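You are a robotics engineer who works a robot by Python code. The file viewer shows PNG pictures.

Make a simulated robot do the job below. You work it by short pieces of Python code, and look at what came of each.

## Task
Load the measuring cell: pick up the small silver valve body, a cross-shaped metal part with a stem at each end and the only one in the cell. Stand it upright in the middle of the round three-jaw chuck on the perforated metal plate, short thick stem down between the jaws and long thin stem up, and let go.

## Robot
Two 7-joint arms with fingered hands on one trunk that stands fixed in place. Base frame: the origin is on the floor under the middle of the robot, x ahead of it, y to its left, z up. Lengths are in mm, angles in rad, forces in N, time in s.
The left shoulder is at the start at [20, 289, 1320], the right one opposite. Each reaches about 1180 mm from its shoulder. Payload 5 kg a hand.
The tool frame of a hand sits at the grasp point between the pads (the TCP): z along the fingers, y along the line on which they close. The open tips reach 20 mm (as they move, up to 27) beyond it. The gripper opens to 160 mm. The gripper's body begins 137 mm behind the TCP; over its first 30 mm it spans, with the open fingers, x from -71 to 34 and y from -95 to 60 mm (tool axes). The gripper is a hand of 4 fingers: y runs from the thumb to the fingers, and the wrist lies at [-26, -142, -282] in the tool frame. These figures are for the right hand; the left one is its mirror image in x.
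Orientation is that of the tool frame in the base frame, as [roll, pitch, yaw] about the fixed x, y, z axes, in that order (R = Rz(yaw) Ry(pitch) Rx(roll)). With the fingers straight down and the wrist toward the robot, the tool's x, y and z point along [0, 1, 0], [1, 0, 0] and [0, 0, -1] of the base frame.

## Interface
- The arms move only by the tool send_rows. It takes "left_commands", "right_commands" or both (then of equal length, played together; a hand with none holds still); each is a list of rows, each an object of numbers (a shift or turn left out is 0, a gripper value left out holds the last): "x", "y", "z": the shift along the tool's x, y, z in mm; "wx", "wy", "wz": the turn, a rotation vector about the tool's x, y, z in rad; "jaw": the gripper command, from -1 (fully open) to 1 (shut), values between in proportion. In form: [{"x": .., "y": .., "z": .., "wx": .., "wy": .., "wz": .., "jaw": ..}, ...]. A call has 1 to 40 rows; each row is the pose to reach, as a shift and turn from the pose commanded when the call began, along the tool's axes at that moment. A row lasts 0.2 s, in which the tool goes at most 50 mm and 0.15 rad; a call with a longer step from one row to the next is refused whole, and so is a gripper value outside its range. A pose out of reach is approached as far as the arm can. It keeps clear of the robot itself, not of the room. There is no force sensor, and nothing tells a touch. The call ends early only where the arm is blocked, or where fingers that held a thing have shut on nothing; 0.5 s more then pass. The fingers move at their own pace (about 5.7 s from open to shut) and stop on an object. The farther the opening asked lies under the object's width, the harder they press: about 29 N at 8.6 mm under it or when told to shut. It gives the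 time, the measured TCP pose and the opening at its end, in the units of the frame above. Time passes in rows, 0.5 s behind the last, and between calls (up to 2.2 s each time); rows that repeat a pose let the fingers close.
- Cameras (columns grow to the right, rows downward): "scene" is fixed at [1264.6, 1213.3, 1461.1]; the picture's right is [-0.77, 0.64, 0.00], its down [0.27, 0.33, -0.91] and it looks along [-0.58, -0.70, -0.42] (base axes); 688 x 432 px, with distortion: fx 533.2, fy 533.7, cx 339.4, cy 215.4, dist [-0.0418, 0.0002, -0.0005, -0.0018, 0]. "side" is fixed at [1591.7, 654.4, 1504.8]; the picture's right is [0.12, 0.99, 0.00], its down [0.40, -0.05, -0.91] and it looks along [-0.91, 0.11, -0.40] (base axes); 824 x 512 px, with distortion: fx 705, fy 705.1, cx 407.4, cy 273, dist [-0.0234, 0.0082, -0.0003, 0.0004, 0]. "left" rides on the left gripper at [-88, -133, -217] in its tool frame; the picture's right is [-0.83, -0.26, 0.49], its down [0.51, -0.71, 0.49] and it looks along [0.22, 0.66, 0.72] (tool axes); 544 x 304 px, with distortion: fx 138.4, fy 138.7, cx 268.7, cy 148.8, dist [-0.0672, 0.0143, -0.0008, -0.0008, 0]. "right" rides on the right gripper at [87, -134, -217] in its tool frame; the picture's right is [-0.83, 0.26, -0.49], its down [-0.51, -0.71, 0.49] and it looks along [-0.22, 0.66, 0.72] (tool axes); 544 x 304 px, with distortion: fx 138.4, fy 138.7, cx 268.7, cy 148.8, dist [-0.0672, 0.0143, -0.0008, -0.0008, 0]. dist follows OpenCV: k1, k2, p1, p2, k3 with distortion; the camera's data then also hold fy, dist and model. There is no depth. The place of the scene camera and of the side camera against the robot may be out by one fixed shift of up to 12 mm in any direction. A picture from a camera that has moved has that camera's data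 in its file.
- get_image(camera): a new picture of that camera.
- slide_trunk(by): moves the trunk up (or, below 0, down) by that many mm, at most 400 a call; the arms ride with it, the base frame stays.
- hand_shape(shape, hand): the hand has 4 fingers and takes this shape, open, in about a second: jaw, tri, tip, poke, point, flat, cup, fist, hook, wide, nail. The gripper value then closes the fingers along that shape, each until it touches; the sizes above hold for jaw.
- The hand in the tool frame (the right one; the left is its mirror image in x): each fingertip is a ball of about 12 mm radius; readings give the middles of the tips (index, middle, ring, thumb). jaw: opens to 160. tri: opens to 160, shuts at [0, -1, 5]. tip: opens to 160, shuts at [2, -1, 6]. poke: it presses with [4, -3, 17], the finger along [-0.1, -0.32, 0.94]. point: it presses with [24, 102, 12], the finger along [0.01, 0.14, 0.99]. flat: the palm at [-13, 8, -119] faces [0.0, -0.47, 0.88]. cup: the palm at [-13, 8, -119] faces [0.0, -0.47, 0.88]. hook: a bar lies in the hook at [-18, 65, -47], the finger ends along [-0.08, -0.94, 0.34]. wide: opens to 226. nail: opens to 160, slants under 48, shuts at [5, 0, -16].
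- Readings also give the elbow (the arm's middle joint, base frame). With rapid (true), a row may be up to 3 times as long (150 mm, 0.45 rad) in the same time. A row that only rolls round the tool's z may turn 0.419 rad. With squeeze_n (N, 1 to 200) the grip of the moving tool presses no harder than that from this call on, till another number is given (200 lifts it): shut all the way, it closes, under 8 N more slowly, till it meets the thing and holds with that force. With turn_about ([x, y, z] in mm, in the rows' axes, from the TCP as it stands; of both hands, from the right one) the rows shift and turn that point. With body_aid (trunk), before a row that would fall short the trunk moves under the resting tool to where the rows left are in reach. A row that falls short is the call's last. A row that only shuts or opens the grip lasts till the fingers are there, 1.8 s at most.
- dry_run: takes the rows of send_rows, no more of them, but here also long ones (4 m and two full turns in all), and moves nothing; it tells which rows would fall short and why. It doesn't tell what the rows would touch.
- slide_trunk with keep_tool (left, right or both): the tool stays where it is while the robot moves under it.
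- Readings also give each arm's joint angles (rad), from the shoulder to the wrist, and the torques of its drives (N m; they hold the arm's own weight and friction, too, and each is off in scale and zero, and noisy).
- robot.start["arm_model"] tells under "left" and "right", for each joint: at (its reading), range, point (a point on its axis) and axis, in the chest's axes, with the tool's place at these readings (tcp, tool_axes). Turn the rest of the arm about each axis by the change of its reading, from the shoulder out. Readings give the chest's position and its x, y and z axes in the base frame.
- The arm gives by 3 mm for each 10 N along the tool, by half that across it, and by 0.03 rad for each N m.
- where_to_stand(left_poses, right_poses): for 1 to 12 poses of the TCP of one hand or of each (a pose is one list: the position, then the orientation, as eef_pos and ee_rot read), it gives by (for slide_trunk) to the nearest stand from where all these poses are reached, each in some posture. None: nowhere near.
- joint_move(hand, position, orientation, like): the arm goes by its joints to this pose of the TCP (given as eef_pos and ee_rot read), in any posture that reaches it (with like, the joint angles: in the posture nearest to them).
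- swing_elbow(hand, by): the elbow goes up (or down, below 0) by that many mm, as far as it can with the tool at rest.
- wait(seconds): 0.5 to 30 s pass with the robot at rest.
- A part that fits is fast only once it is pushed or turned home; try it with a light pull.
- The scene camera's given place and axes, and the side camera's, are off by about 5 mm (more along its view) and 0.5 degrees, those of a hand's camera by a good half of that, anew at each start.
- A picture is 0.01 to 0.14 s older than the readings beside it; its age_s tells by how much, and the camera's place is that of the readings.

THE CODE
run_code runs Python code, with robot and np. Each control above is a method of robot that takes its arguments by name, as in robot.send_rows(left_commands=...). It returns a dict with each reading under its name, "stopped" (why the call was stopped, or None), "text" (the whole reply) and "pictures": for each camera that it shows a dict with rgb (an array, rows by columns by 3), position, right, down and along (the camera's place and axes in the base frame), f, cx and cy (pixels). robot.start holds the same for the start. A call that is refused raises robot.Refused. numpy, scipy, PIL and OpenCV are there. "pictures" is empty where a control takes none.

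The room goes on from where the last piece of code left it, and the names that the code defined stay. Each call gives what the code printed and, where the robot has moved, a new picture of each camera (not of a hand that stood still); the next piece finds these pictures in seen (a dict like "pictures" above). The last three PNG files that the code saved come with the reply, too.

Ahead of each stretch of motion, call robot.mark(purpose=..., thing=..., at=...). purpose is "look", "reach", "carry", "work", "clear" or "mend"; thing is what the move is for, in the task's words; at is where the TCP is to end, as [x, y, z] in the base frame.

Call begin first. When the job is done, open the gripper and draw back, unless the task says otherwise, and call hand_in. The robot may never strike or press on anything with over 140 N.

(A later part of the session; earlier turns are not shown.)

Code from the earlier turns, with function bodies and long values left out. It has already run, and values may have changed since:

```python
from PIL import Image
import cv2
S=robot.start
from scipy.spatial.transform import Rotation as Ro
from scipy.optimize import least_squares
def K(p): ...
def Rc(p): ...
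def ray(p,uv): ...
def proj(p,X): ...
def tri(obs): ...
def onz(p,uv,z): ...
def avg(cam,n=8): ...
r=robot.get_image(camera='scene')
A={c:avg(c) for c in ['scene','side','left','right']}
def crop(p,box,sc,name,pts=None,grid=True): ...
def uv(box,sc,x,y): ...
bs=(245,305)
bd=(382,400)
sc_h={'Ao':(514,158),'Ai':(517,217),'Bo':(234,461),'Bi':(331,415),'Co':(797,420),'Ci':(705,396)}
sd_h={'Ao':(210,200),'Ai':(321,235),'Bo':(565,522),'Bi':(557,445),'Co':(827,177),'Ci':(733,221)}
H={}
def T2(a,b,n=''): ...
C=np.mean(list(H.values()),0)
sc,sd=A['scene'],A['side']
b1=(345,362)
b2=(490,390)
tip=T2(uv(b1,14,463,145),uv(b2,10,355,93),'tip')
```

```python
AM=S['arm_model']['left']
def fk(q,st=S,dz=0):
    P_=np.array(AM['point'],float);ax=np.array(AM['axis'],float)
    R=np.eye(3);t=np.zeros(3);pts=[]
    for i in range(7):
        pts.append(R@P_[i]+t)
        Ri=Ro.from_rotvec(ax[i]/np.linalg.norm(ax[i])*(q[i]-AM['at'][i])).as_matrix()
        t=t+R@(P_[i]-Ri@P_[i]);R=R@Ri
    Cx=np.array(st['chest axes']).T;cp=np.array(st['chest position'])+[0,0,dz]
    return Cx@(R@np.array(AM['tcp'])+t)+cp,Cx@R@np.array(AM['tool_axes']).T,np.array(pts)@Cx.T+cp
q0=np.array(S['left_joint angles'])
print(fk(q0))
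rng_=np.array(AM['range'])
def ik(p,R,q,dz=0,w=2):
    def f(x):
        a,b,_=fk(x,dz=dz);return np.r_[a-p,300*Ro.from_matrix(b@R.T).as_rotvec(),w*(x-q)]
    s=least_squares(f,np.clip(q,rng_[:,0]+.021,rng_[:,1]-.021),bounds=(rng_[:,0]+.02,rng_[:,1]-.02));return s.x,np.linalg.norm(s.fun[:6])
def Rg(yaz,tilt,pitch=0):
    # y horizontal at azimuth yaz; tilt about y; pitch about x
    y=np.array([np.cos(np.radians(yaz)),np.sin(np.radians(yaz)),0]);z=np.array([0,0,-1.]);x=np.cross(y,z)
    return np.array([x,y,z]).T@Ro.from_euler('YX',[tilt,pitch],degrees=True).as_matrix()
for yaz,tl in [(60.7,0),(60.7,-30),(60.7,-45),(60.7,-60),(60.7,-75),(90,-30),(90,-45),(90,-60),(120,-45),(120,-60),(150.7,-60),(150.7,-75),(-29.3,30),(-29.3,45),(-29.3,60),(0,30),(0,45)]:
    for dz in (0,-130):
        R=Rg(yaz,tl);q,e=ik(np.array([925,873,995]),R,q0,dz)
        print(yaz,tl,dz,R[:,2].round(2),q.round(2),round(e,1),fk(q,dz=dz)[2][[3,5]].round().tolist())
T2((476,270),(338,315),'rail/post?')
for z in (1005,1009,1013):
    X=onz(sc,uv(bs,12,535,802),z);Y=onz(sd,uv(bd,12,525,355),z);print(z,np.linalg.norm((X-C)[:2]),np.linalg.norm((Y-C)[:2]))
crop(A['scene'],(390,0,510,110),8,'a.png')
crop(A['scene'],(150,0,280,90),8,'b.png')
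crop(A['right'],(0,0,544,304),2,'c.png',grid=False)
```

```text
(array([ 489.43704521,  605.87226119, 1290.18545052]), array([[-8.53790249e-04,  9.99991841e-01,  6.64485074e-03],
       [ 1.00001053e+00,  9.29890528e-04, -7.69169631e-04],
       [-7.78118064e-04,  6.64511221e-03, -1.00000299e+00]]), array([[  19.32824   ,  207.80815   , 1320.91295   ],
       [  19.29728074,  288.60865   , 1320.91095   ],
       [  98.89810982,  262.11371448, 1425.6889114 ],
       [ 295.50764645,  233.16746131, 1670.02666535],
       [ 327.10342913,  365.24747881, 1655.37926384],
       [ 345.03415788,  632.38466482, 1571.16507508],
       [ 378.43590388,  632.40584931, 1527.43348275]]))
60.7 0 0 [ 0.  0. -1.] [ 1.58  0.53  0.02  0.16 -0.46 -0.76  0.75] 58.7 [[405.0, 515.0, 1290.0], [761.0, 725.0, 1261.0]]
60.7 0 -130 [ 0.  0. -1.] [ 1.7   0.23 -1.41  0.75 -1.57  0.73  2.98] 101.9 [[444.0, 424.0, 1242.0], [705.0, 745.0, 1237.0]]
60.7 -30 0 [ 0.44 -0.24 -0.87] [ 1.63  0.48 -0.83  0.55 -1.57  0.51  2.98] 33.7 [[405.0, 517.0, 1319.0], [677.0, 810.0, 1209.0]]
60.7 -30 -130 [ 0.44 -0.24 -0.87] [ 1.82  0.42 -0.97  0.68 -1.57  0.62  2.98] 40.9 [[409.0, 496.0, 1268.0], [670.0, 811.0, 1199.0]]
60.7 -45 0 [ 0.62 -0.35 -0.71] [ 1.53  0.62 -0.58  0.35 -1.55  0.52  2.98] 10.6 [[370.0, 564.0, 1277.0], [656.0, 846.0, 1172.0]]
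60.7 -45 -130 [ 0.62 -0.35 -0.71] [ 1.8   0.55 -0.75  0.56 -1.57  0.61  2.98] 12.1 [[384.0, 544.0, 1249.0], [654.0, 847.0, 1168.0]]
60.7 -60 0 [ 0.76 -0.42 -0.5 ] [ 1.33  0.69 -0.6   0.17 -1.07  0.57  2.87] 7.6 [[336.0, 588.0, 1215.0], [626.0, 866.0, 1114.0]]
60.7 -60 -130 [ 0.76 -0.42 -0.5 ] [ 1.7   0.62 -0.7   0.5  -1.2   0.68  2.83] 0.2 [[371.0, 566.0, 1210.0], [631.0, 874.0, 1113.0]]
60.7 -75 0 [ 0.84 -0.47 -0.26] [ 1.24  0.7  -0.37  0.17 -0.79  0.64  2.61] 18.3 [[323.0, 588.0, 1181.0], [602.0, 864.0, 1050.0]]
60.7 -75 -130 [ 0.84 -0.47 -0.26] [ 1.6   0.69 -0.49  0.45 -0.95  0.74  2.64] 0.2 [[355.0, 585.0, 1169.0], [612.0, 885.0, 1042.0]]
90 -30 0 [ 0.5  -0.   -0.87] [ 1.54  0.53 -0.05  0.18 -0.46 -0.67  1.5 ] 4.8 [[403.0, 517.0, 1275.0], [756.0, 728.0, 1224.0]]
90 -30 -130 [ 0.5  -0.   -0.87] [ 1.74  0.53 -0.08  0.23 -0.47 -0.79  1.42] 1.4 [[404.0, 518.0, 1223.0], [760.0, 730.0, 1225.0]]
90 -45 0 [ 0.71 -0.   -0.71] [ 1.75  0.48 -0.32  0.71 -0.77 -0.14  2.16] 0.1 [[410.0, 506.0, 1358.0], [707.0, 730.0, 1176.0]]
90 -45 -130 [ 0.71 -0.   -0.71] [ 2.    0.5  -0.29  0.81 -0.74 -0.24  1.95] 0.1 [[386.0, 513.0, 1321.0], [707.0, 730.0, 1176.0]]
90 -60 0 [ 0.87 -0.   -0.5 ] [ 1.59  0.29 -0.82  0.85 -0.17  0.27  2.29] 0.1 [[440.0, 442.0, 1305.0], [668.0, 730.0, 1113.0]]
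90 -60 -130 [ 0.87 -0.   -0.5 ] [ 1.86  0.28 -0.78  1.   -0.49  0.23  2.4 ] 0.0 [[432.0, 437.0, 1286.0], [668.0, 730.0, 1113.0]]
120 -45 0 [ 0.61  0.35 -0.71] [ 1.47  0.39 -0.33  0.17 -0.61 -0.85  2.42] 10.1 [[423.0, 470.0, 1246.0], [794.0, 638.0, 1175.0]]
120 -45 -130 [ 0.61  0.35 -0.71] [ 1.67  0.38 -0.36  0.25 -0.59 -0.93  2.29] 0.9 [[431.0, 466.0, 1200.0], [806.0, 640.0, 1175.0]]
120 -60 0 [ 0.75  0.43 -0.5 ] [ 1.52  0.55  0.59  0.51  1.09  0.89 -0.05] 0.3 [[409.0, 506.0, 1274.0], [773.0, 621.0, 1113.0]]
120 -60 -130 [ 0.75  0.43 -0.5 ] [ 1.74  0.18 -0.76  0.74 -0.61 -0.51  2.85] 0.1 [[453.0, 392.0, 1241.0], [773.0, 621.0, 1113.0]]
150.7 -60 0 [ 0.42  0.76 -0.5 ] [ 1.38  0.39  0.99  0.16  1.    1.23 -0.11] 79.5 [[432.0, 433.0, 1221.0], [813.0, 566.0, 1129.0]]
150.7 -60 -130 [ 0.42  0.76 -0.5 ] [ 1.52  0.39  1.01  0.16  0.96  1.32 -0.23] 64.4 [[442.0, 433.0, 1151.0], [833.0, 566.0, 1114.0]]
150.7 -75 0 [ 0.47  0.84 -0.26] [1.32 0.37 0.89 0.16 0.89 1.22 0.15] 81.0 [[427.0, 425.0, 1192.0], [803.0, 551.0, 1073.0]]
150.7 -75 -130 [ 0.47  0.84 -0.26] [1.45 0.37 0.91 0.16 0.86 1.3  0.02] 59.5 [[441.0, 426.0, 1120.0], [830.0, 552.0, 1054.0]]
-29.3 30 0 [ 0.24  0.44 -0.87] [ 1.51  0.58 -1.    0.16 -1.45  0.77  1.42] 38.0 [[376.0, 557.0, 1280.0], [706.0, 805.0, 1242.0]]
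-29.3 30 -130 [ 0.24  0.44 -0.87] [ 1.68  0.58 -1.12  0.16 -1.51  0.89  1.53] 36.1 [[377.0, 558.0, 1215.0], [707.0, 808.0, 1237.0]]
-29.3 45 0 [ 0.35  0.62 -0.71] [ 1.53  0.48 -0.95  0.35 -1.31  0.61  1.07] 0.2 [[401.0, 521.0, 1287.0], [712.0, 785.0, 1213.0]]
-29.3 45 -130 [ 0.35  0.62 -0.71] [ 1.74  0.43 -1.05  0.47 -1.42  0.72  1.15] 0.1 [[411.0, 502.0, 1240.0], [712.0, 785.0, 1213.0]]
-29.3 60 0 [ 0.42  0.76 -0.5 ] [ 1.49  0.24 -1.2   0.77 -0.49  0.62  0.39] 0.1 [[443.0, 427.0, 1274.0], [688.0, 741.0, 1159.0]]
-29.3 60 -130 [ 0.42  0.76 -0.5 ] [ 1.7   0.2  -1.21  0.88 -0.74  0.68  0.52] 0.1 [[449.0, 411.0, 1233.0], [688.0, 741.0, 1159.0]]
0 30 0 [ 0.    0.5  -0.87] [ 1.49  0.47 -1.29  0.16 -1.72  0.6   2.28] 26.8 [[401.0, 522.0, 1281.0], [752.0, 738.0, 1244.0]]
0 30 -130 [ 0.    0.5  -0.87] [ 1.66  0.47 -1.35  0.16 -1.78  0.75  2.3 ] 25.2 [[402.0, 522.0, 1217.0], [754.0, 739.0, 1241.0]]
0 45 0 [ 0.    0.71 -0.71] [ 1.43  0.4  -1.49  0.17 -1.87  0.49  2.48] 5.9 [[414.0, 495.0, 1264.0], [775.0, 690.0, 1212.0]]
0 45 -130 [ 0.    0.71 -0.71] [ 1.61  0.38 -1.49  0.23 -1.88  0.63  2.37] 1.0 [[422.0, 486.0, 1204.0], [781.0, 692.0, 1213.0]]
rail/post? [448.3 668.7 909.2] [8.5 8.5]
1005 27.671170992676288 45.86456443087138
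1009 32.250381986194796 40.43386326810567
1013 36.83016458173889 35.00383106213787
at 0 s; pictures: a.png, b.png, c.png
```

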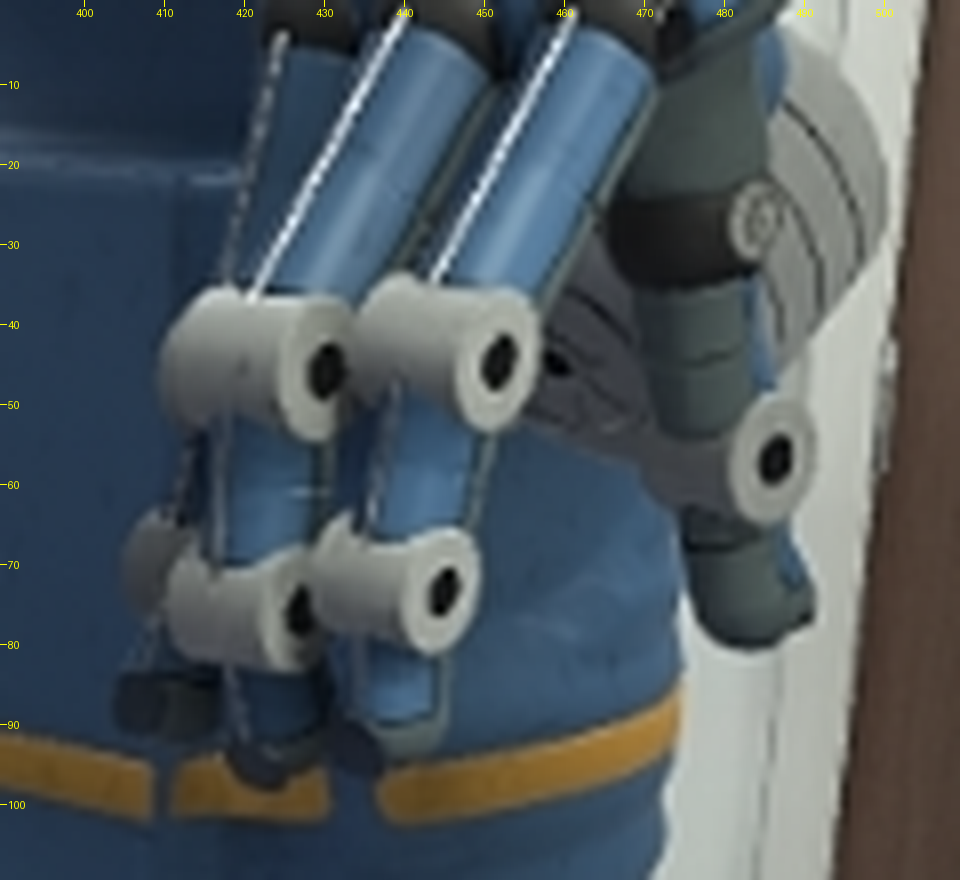

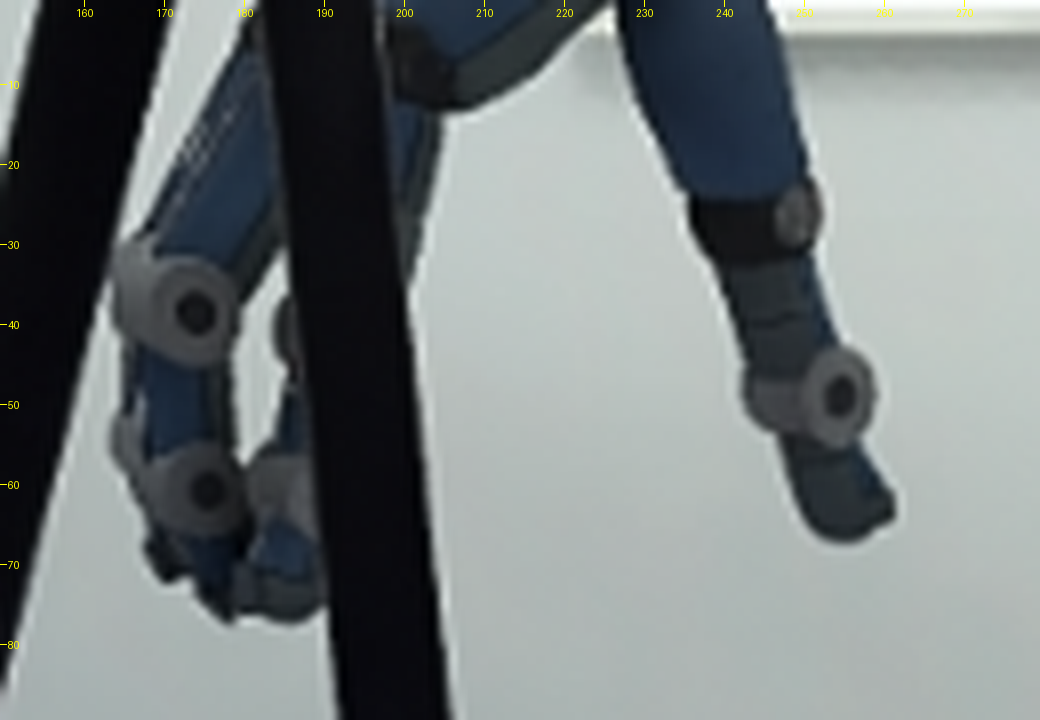

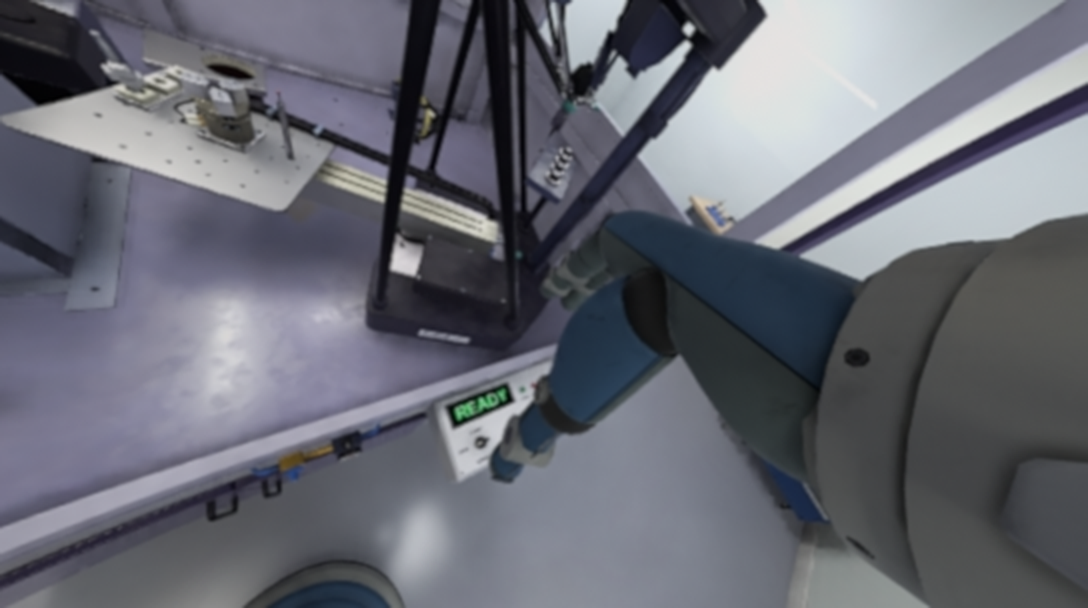

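```python
robot.mark(purpose='reach',thing='valve body',at=[925,873,1022])
st=robot.hand_shape(shape='tip',hand='left');print(st['text'])
def pose(st): return np.array(st['left_eef_pos'],float),Ro.from_euler('xyz',st['left_ee_rot']).as_matrix()
def mkrows(p0,R0,poses,jaws=None):
    rows=[]
    for i,(p,R) in enumerate(poses):
        d=R0.T@(np.array(p)-p0);w=Ro.from_matrix(R0.T@R).as_rotvec()
        r=dict(zip(['x','y','z','wx','wy','wz'],map(float,np.r_[d,w])))
        if jaws is not None: r['jaw']=float(jaws if np.isscalar(jaws) else jaws[i])
        rows.append(r)
    return rows
def slerp(Ra,Rb,s): return Ra@Ro.from_rotvec(Ro.from_matrix(Ra.T@Rb).as_rotvec()*s).as_matrix()
p0,R0=pose(st)
for yaz,tl in [(100,-45),(110,-45),(110,-50),(115,-55)]:
    R=Rg(yaz,tl);g=np.array([921,872,1022.]);pre=g-R[:,2]*70
    ps=[(p0+(pre-p0)*s,slerp(R0,R,s)) for s in np.linspace(0,1,17)[1:]]+[(pre+(g-pre)*s,R) for s in (.5,1)]+[(g+[0,0,z],R) for z in (40,80,115)]+[(g+np.array([41,-122,0])*s+[0,0,115],R) for s in (.33,.66,1)]+[(g+[41,-122,66],R)]
    print(yaz,tl,robot.dry_run(left_commands=mkrows(p0,R0,ps))['text'])
```

```text
time_s: 0.9
left_eef_pos: [499.0, 608.9, 1283.7]
left_ee_rot: [-3.14, -0.001, 1.573]
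left_opening: 150.4
left_shape: tip
left_fingertips: [[-1.3, 91.2, 3.6], [15.4, -5.5, -65.9], [45.2, -10.8, -84.1], [0.8, -93.1, 3.3]]
left_joint angles: [2.491, -0.201, -1.316, 1.965, -1.745, 1.288, 1.436]
left_joint torques: [32.22, -9.63, -13.09, -15.24, 3.39, 0.8, -0.04]
left_elbow: [294.1, 234.8, 1669.3]
right_eef_pos: [668.5, 75.0, 1261.2]
right_ee_rot: [-3.14, 0.002, 1.571]
right_opening: 159.7
right_shape: jaw
right_fingertips: [[11.4, 91.0, 5.0], [-19.1, 91.6, 6.7], [-48.7, 93.7, -0.6], [0.2, -93.3, 1.8]]
right_joint angles: [2.419, 0.12, 1.058, 1.632, 1.761, 1.079, -1.73]
right_joint torques: [42.61, 8.17, 9.31, -20.96, -2.51, -1.47, -0.32]
right_elbow: [329.6, -313.3, 1643.3]
trunk travel left (down, up): [-322.0, 368.0]
chest position: [8.1, 2.8, 1320.0]
chest axes: [[1.0, 0.0, -0.0066], [0.0, 1.0, -0.0025], [0.0066, 0.0025, 1.0]]
100 -45 every row is in reach
left fingertips at the last pose, as now bent (base frame): [[949.0, 838.0, 1089.0], [905.0, 732.0, 1126.0], [873.0, 722.0, 1119.0], [980.0, 657.0, 1089.0]]
110 -45 every row is in reach
left fingertips at the last pose, as now bent (base frame): [[934.0, 835.0, 1089.0], [909.0, 723.0, 1126.0], [879.0, 707.0, 1119.0], [995.0, 661.0, 1089.0]]
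110 -50 every row is in reach
left fingertips at the last pose, as now bent (base frame): [[934.0, 835.0, 1089.0], [906.0, 722.0, 1122.0], [878.0, 705.0, 1111.0], [995.0, 661.0, 1089.0]]
115 -55 every row is in reach
left fingertips at the last pose, as now bent (base frame): [[927.0, 832.0, 1090.0], [906.0, 716.0, 1116.0], [881.0, 697.0, 1102.0], [1003.0, 665.0, 1090.0]]
at 1 s; pictures: scene, left, side
```

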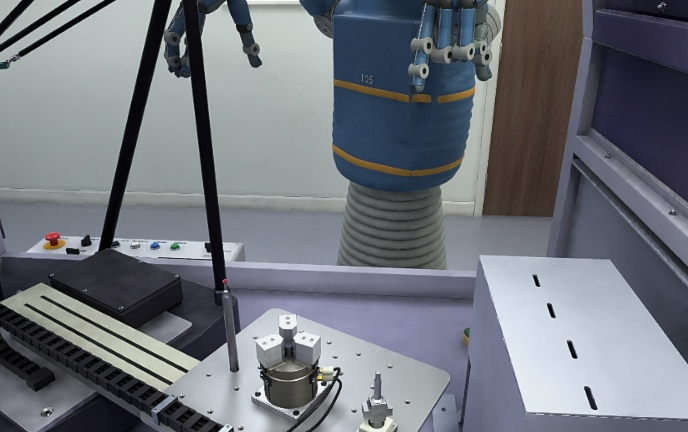

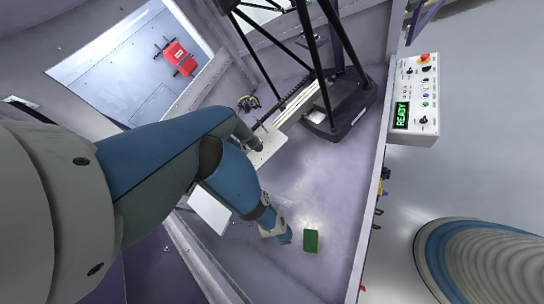

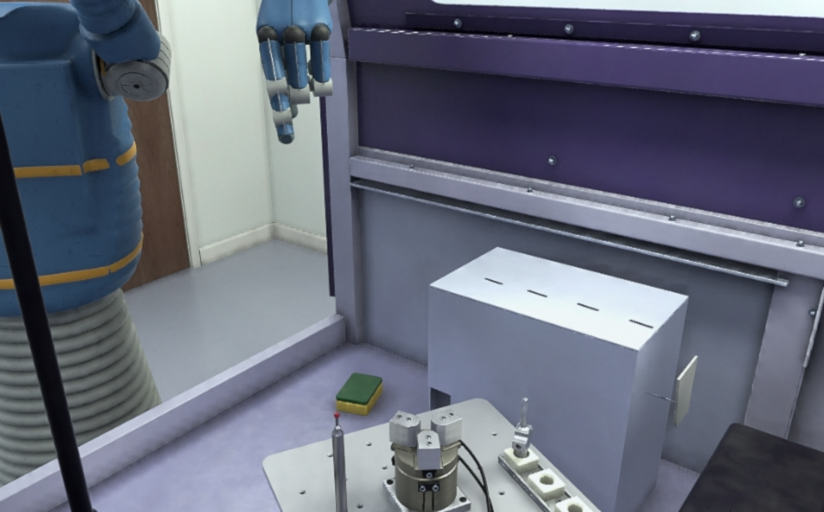

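```python
def tips(st):
    p,R=pose(st);return np.array(st['left_fingertips'])@R.T+p
B={c:avg(c,6) for c in ['scene','side']}
tp=tips(st);print(tp)
crop(B['scene'],(390,0,510,110),8,'a.png',proj(B['scene'],tp))
crop(B['side'],(230,10,370,160),7,'b.png',proj(B['side'],tp))
for yaz,tl in [(95,-45),(100,-42),(105,-45),(110,-48),(115,-50)]:
    R=Rg(yaz,tl);g=np.array([921,872,1022.])
    q=q0.copy()
    for s in np.linspace(0,1,21)[1:]:
        q,e=ik(p0+(g-p0)*s,slerp(R0,R,s),q)
    print(yaz,tl,q.round(2),round(e,1),fk(q)[2][[3,5,6]].round().tolist())
    for d in ([0,0,115],[41,-122,115],[41,-122,66]):
        q,e=ik(g+d,R,q);print('   ',q.round(2),round(e,1))
```

```text
[[ 590.19678587  607.80471099 1279.95345649]
 [ 493.57118462  624.22215751 1349.62404305]
 [ 488.23456117  653.99224632 1367.86225192]
 [ 405.89331851  609.49797624 1280.54908175]]
95 -45 [ 1.81  0.44 -0.35  0.77 -0.91 -0.22  2.35] 0.0 [[414.0, 492.0, 1383.0], [716.0, 711.0, 1203.0], [744.0, 747.0, 1172.0]]
    [ 2.02  0.48 -0.28  0.83 -0.91 -0.33  2.17] 0.0
    [ 2.03  0.25 -0.37  0.95 -0.9  -0.36  2.39] 0.0
    [ 1.95  0.23 -0.41  0.94 -0.9  -0.31  2.47] 0.0
100 -42 [ 1.78  0.46 -0.22  0.67 -0.93 -0.42  2.29] 0.0 [[414.0, 496.0, 1372.0], [741.0, 695.0, 1214.0], [764.0, 733.0, 1181.0]]
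    [ 1.98  0.48 -0.19  0.73 -0.92 -0.51  2.15] 0.0
    [ 2.    0.29 -0.24  0.84 -0.93 -0.57  2.34] 0.0
    [ 1.93  0.28 -0.27  0.83 -0.94 -0.52  2.41] 0.0
105 -45 [ 1.74  0.36 -0.47  0.68 -0.66 -0.4   2.37] 0.0 [[432.0, 459.0, 1360.0], [747.0, 678.0, 1203.0], [769.0, 718.0, 1172.0]]
    [ 1.94  0.36 -0.44  0.75 -0.67 -0.47  2.23] 0.0
    [ 1.94  0.17 -0.47  0.84 -0.65 -0.54  2.38] 0.0
    [ 1.87  0.16 -0.5   0.83 -0.66 -0.5   2.45] 0.0
110 -48 [ 1.67  0.27 -0.68  0.67 -0.41 -0.41  2.42] 0.0 [[445.0, 430.0, 1338.0], [756.0, 660.0, 1191.0], [776.0, 703.0, 1162.0]]
    [ 1.87  0.26 -0.65  0.75 -0.42 -0.47  2.29] 0.0
    [ 1.87  0.07 -0.67  0.82 -0.41 -0.55  2.41] 0.0
    [ 1.8   0.07 -0.69  0.8  -0.41 -0.52  2.47] 0.0
115 -50 [ 1.61  0.23 -0.81  0.6  -0.24 -0.5   2.46] 0.0 [[449.0, 417.0, 1312.0], [770.0, 644.0, 1183.0], [787.0, 689.0, 1155.0]]
    [ 1.8   0.21 -0.79  0.71 -0.25 -0.53  2.33] 0.0
    [ 1.8   0.03 -0.81  0.75 -0.24 -0.63  2.44] 0.0
    [ 1.72  0.03 -0.82  0.73 -0.24 -0.61  2.5 ] 0.0
at 3 s; pictures: a.png, b.png
```

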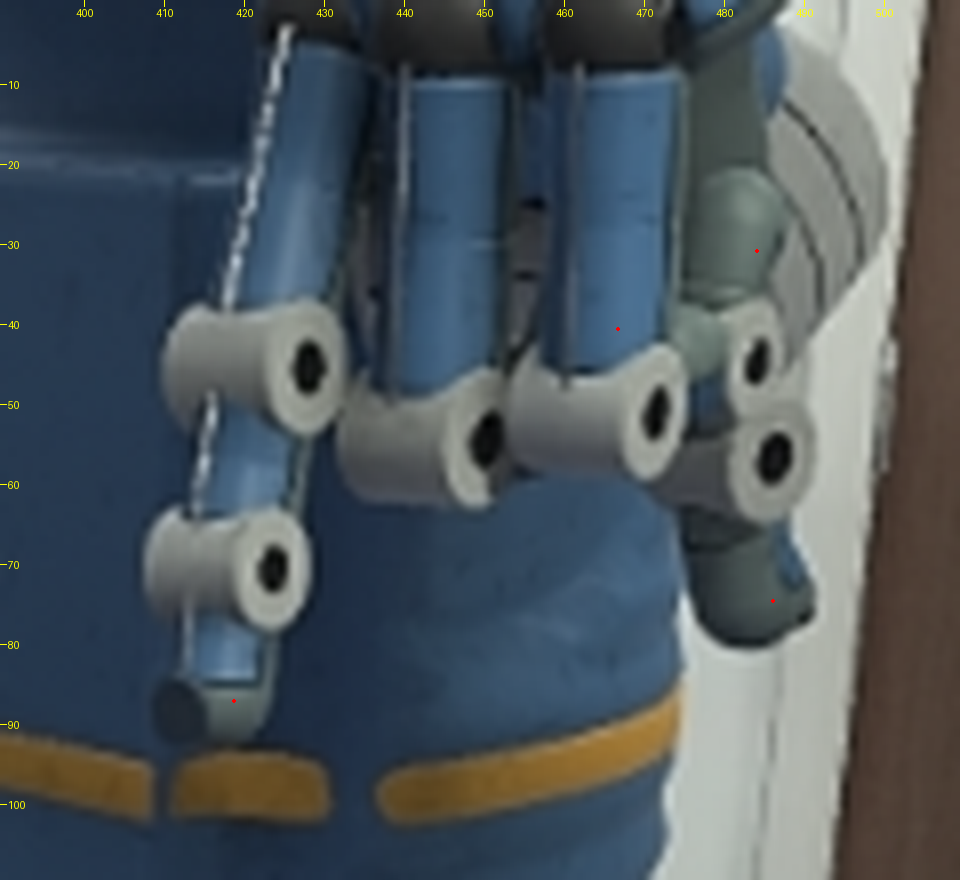

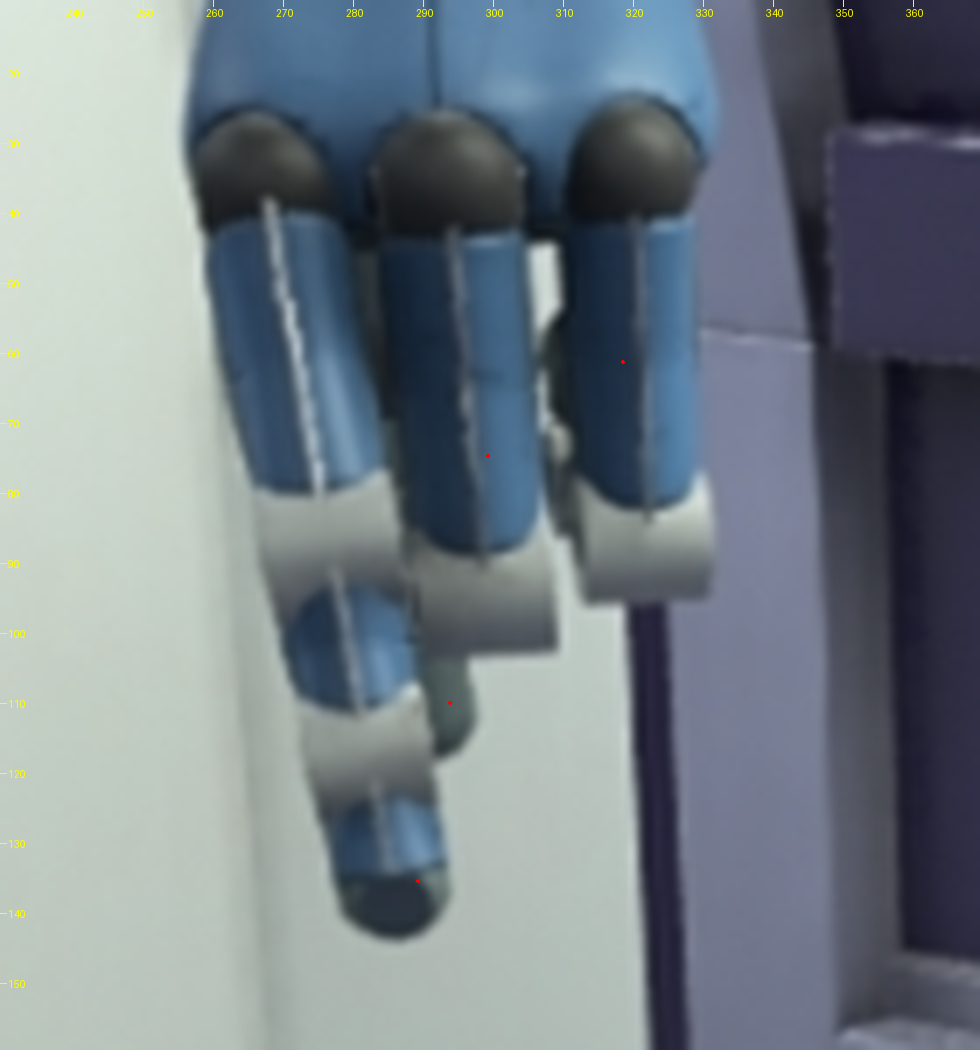

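```python
RG=Rg(103,-45)
g=np.array([925,878,1019.])-RG@np.array([-1,-1,5.]);pre=g-RG[:,2]*48
ss=np.linspace(0,1,23)[1:];ss=3*ss**2-2*ss**3
ctrl=pre-RG[:,2]*170+np.array([0,-30,0])
ps=[((1-s)**2*p0+2*s*(1-s)*ctrl+s*s*pre,slerp(R0,RG,s)) for s in ss]
rows=mkrows(p0,R0,ps,0.45)
d=robot.dry_run(left_commands=rows);print(d['text'])
if 'every row is in reach' in d['text']:
    robot.mark(purpose='reach',thing='valve body',at=g.tolist())
    st=robot.send_rows(left_commands=rows);print(st['text'],pre)
    cmd=(pre.copy(),RG.copy())
```

```text
every row is in reach
left fingertips at the last pose, as now bent (base frame): [[871.0, 958.0, 1056.0], [827.0, 849.0, 1099.0], [799.0, 837.0, 1088.0], [910.0, 778.0, 1057.0]]
time_s: 9.9
left_eef_pos: [890.1, 871.8, 1057.8]
left_ee_rot: [-3.136, 0.781, -2.91]
left_opening: 43.0
left_shape: tip
left_fingertips: [[-0.6, 33.9, 5.9], [16.4, -4.5, -73.3], [44.6, -11.0, -86.6], [-0.3, -35.5, 4.5]]
left_joint angles: [1.953, 0.326, -0.504, 1.005, -0.981, -0.262, 2.613]
left_joint torques: [53.51, -9.85, -8.15, -19.75, -1.25, -0.15, -0.24]
left_elbow: [417.2, 446.6, 1446.3]
right_eef_pos: [668.7, 75.2, 1261.2]
right_ee_rot: [-3.14, 0.002, 1.571]
right_opening: 159.7
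right_shape: jaw
right_fingertips: [[11.4, 91.0, 5.0], [-19.1, 91.6, 6.7], [-48.7, 93.7, -0.6], [0.2, -93.3, 1.8]]
right_joint angles: [2.426, 0.126, 1.058, 1.642, 1.759, 1.077, -1.724]
right_joint torques: [40.8, 8.54, 9.11, -19.75, -2.63, -1.27, -0.43]
right_elbow: [326.9, -316.2, 1645.4]
left joints allow a turn about the tool's z of: [0.175, -0.698]
trunk travel left (down, up): [-322.0, 368.0]
chest position: [11.4, 6.0, 1319.4]
chest axes: [[1.0, 0.0, -0.0085], [-0.0001, 1.0, -0.004], [0.0085, 0.004, 1.0]] [ 887.56993022  870.3848916  1055.76955262]
at 10 s; pictures: scene, left, side
```

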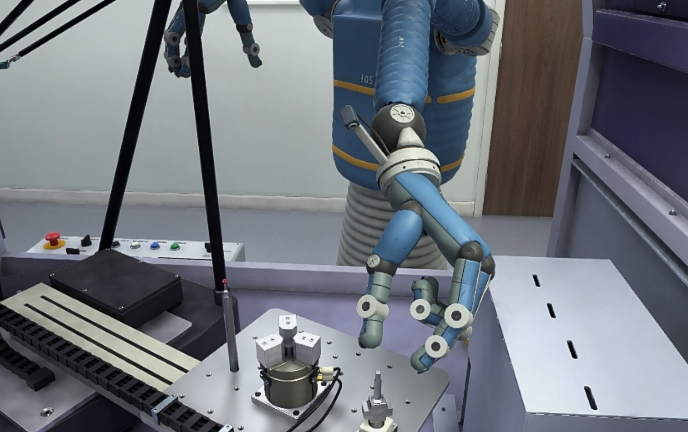

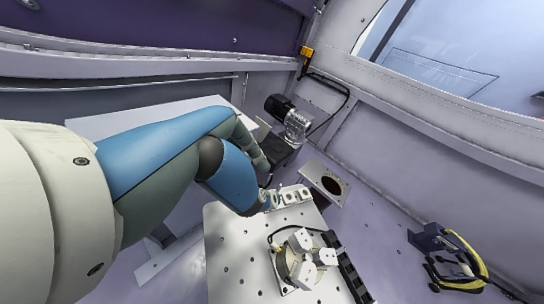

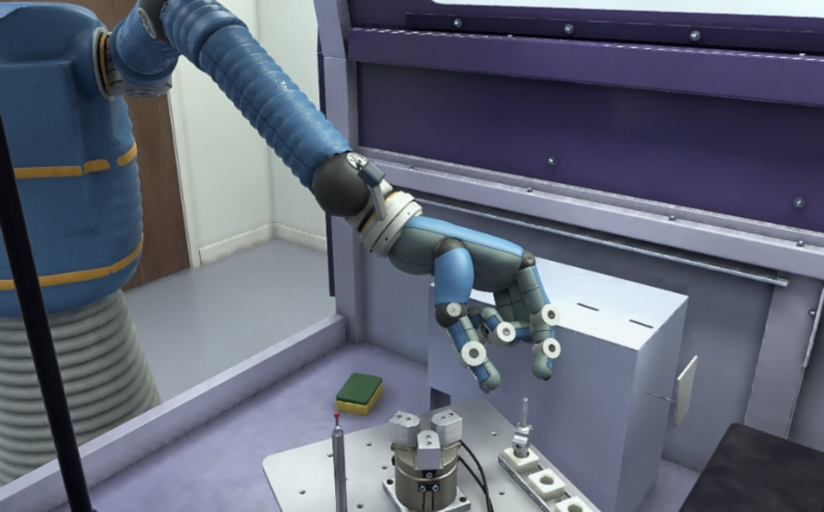

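```python
B={c:avg(c,6) for c in ['scene','side','left']}
st1=st
tp=tips(st);print(tp)
print(B['left']['position'],seen['left']['position'],pose(st)[0]+pose(st)[1]@[-88,-133,-217])
pS,RS=pose(S);print(RS.T@(S['pictures']['left']['position']-pS))
crop(B['scene'],(345,295,465,400),9,'a.png',proj(B['scene'],tp))
crop(B['side'],(455,325,575,430),9,'b.png',proj(B['side'],tp))
crop(B['left'],(220,130,360,300),6,'c.png',proj(B['left'],np.r_[tp,list(H.values()),[tip]]))
```

```text
[[ 886.91393997  905.84409024 1053.89757242]
 [ 829.46104188  853.29770112 1098.3300098 ]
 [ 802.30480419  840.29183962 1087.94895393]
 [ 901.40855732  837.96776778 1054.95630618]]
[ 831.6  722.3 1275.4] [ 831.6  722.3 1275.4] [ 831.98344584  722.69552544 1274.3925248 ]
[ -87.49130304 -133.94725667 -218.43327201]
at 10 s; pictures: a.png, b.png, c.png
```

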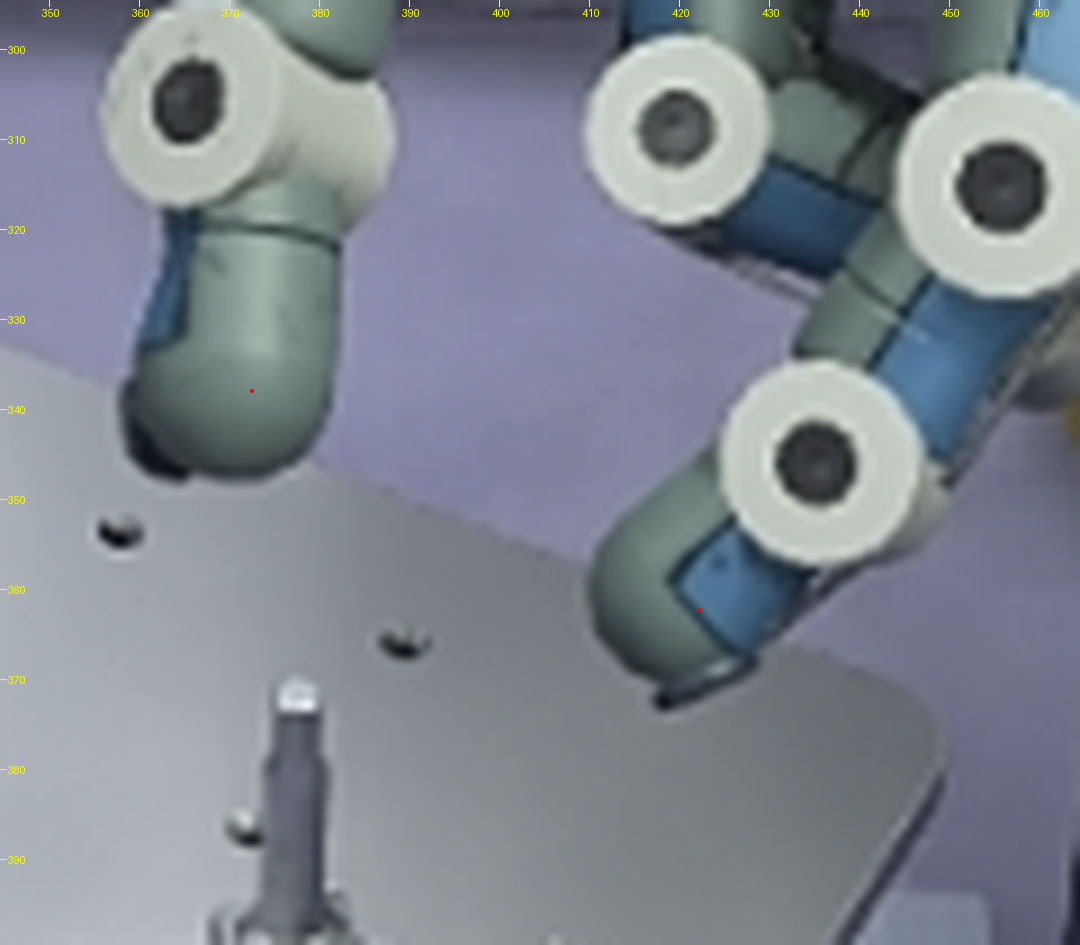

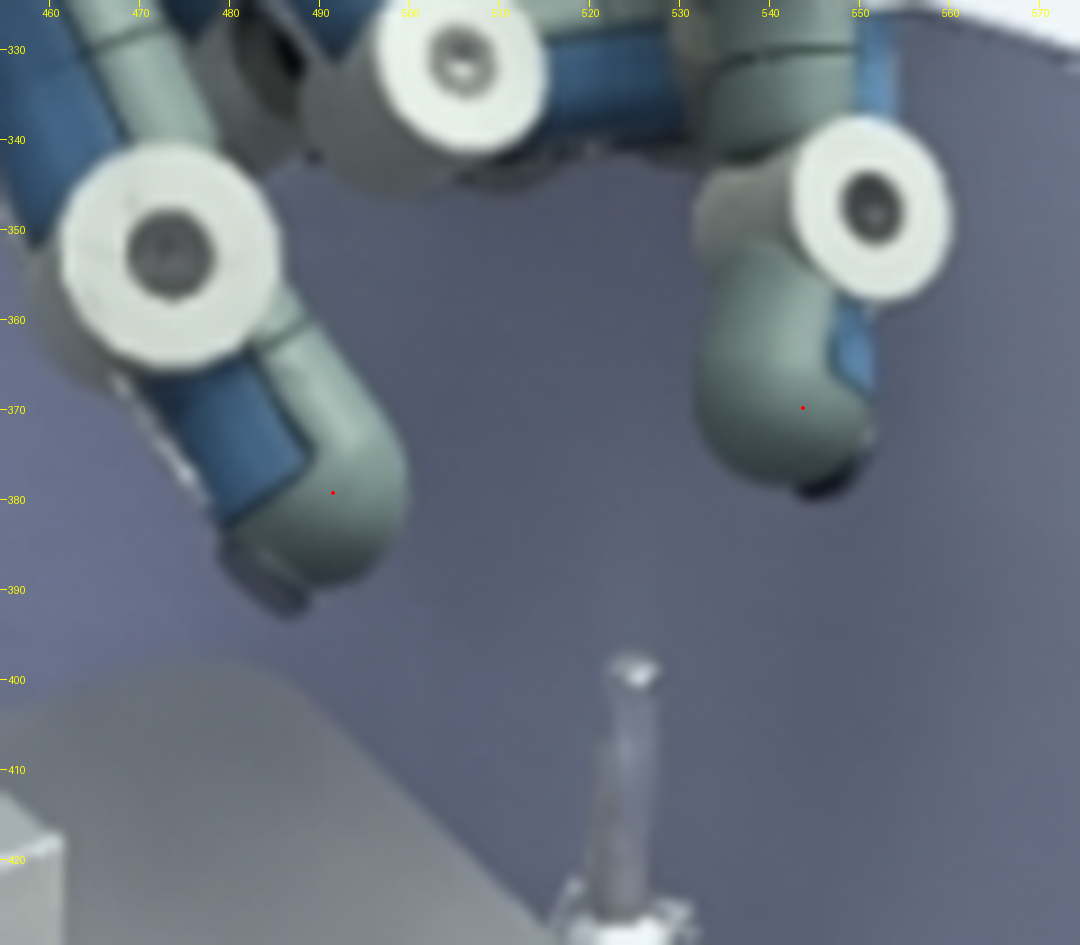

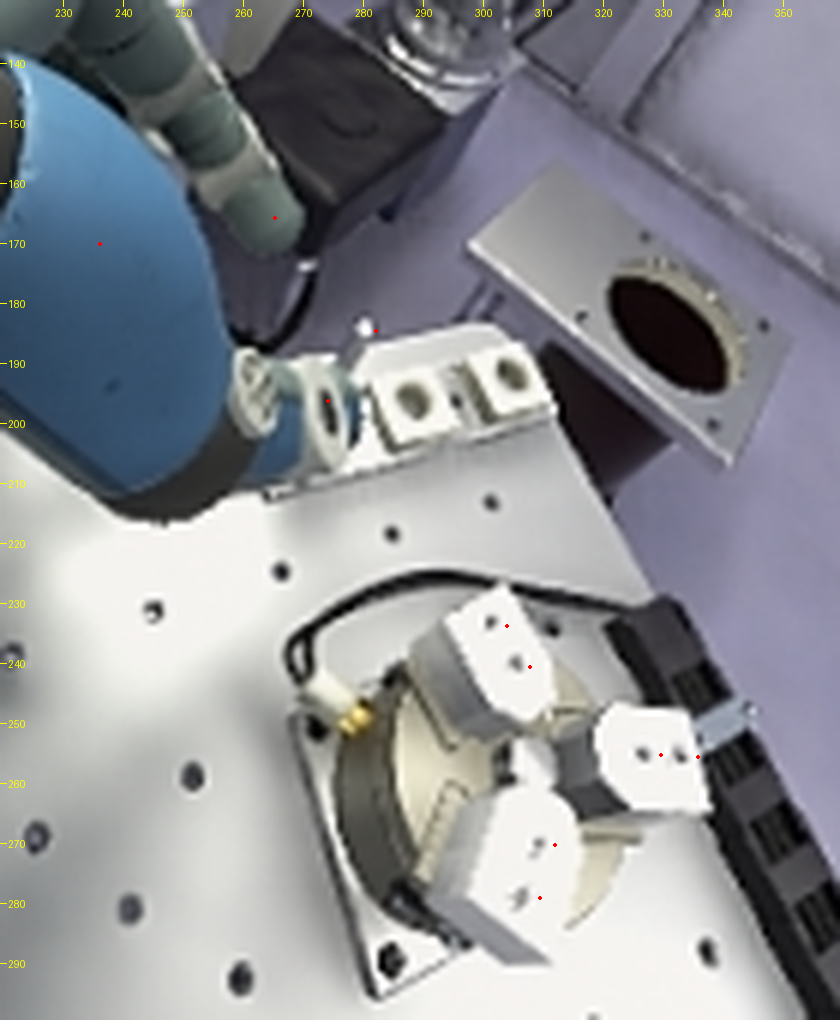

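```python
th=T2(uv((345,295),9,236,385),uv((455,325),9,312,490),'thumb')
ix=T2(uv((345,295),9,678,592),uv((455,325),9,781,398),'index')
print(th-tp[3],ix-tp[0])
L=B['left']
lh={'Co':(490,622),'Ci':(516,663),'Bi':(643,753),'Bo':(680,755),'Ai':(538,847),'Ao':(520,898)}
for k in lh:
    o,d=ray(L,uv((220,130),6,*lh[k]));v=H[k]-o;print(k,(v-d*(v@d)).round(1))
o,d=ray(L,uv((220,130),6,365,327));v=tip-o;print('tip',(v-d*(v@d)).round(1))
def circ(c,r,n=24): return np.array([[c[0]+r*np.cos(a),c[1]+r*np.sin(a),c[2]] for a in np.linspace(0,2*np.pi,n,endpoint=False)])
def sil(p,c,r,n=24):
    d=c-p['position'];d/=np.linalg.norm(d);u=np.cross(d,[0,0,1]);u/=np.linalg.norm(u);v=np.cross(d,u)
    return proj(p,[c+r*(u*np.cos(a)+v*np.sin(a)) for a in np.linspace(0,2*np.pi,n,endpoint=False)])
crop(B['scene'],(265,305,445,385),7,'a.png',np.r_[sil(sc,th,13.3),sil(sc,ix,12),proj(sc,circ([C[0],C[1],1026],7))])
crop(B['side'],(455,325,575,430),9,'b.png',np.r_[sil(sd,th,13.3),sil(sd,ix,12)])
sh=np.mean([np.array(uv((220,130),6,*lh[k]))-proj(L,H[k])[0] for k in lh],0)
crop(L,(275,222,345,292),14,'c.png',proj(L,np.r_[circ([C[0],C[1],1026],7,12),circ(C,10.3,12)])+sh)
```

```text
thumb [ 901.7  835.3 1055.2] [0.5 0.5]
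index [ 887.5  902.6 1055.6] [0.4 0.4]
[ 0.32066118 -2.67499701  0.23674013] [ 0.61568013 -3.21550498  1.66014986]
Co [ 4.1 -1.5  1.6]
Ci [ 3.1 -1.2  1.4]
Bi [ 3.6 -1.   2.3]
Bo [ 3.5 -0.9  2.4]
Ai [3.6 0.1 1.8]
Ao [ 4.1 -0.3  2. ]
tip [ 3.8 -1.6  0.4]
at 10 s; pictures: a.png, b.png, c.png
```

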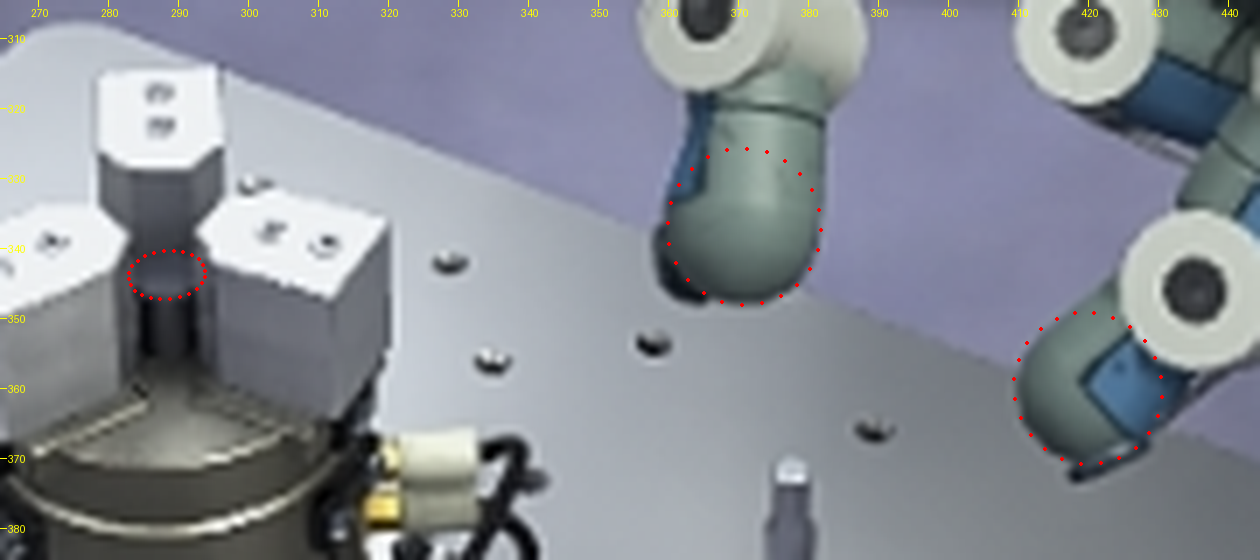

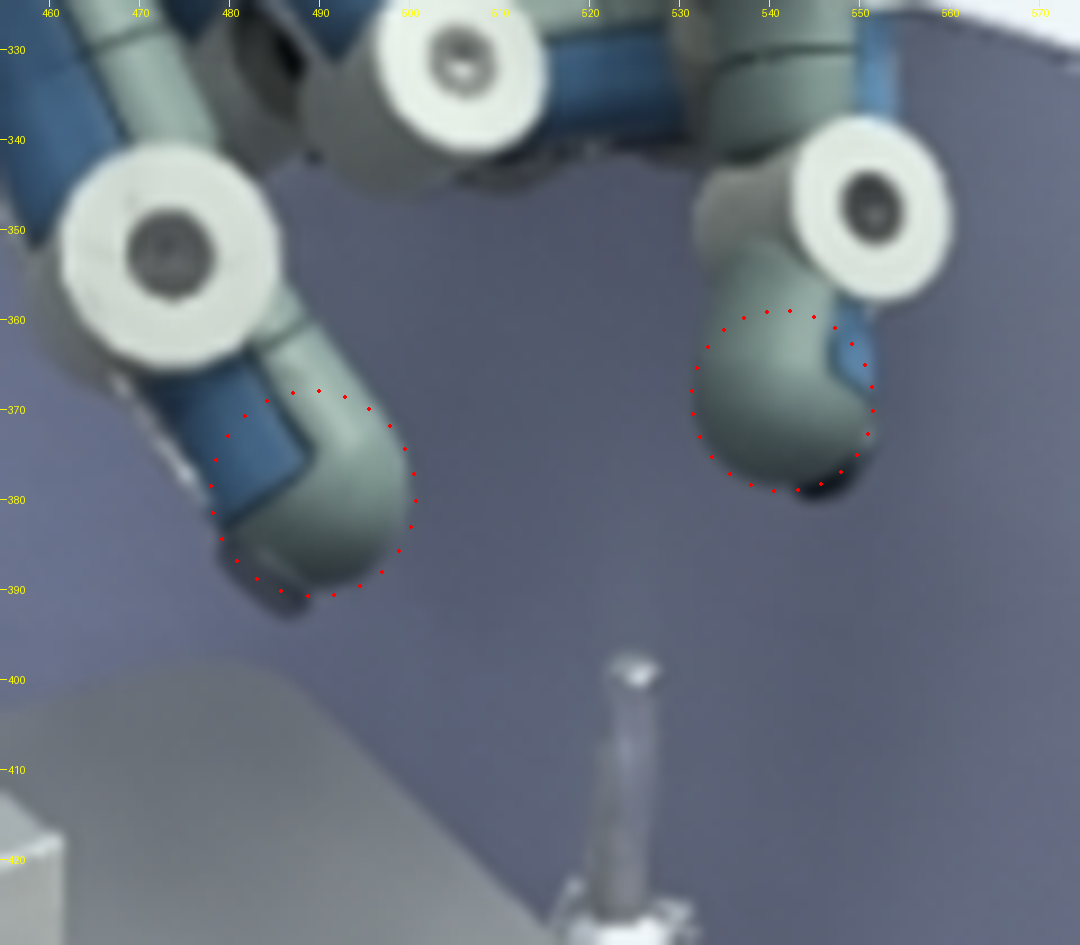

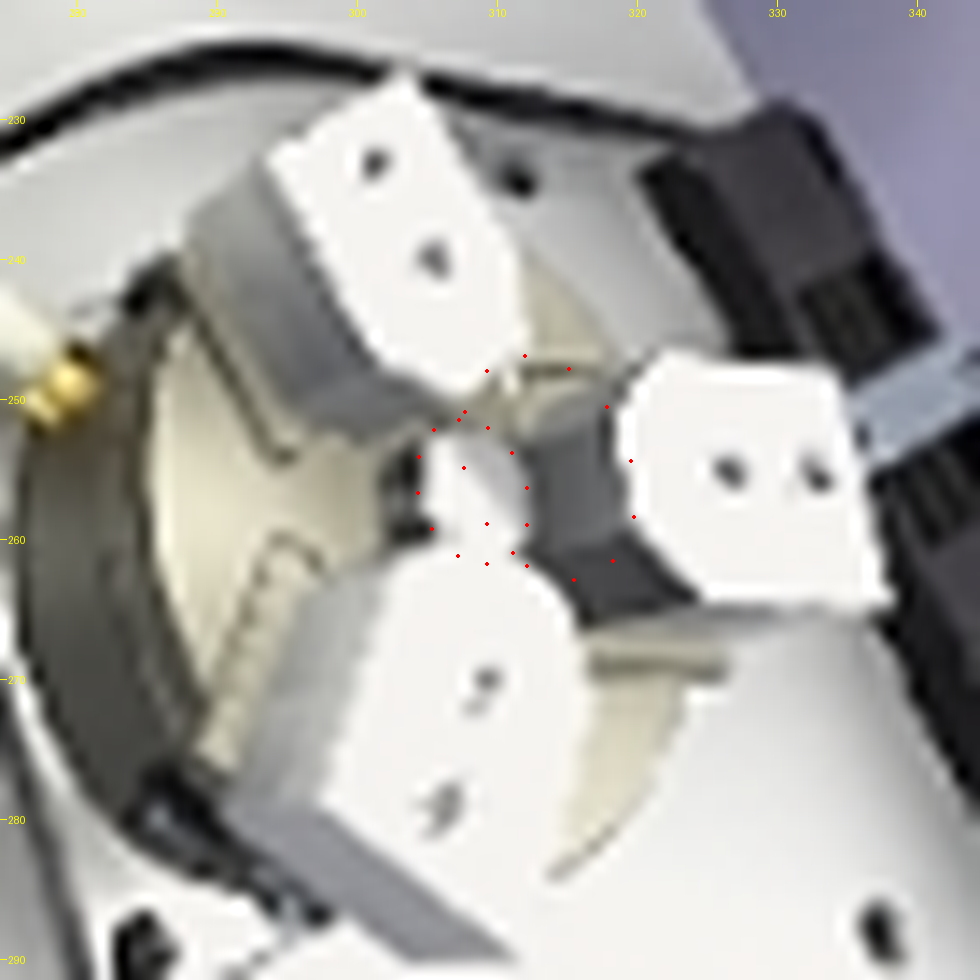

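```python
off=np.array([0.5,-3.0,1.0])
def ease(n):
    s=np.linspace(0,1,n+1)[1:];return 3*s**2-2*s**3
p,R=pose(st)
g=np.array([925.1,873.6,1018])-off-R@np.array([-0.9,-0.2,5.4])
print(g-p)
robot.mark(purpose='reach',thing='valve body',at=g.tolist())
st=robot.send_rows(left_commands=mkrows(p,R,[(p+(g-p)*s,R) for s in ease(6)],np.linspace(.5,.74,6)))
def show(st):
    for k in ['stopped','time_s','left_eef_pos','left_ee_rot','left_opening','left_fingertips','left_joint angles','left_joint torques','chest position']: print(k,st[k])
show(st)
tp=tips(st)+off;print(tp[[0,3]],tp[[0,3]].mean(0))
B={c:avg(c,6) for c in ['scene','side']}
crop(B['scene'],(325,340,435,432),10,'a.png',np.r_[sil(sc,tp[3],13),sil(sc,tp[0],11.8)])
crop(B['side'],(470,370,580,470),10,'b.png',np.r_[sil(sd,tp[3],13),sil(sd,tp[0],11.8)])
```

```text
[ 30.12581123   4.0049729  -37.59931187]
stopped None
time_s 12.5
left_eef_pos [918.3, 873.0, 1022.1]
left_ee_rot [-3.136, 0.783, -2.912]
left_opening 23.5
left_fingertips [[-2.7, 22.6, 6.7], [16.2, -5.8, -74.1], [44.6, -11.0, -86.6], [0.2, -24.0, 3.8]]
left_joint angles [1.836, 0.375, -0.408, 0.824, -0.939, -0.333, 2.536]
left_joint torques [55.97, -7.85, -6.5, -20.26, -1.6, 0.45, -0.23]
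chest position [11.6, 5.9, 1319.4]
[[ 920.21778994  893.50153748 1020.16612753]
 [ 926.64662801  847.16567448 1020.36065573]] [ 923.43220898  870.33360598 1020.26339163]
at 12 s; pictures: scene, left, side, a.png, b.png
```

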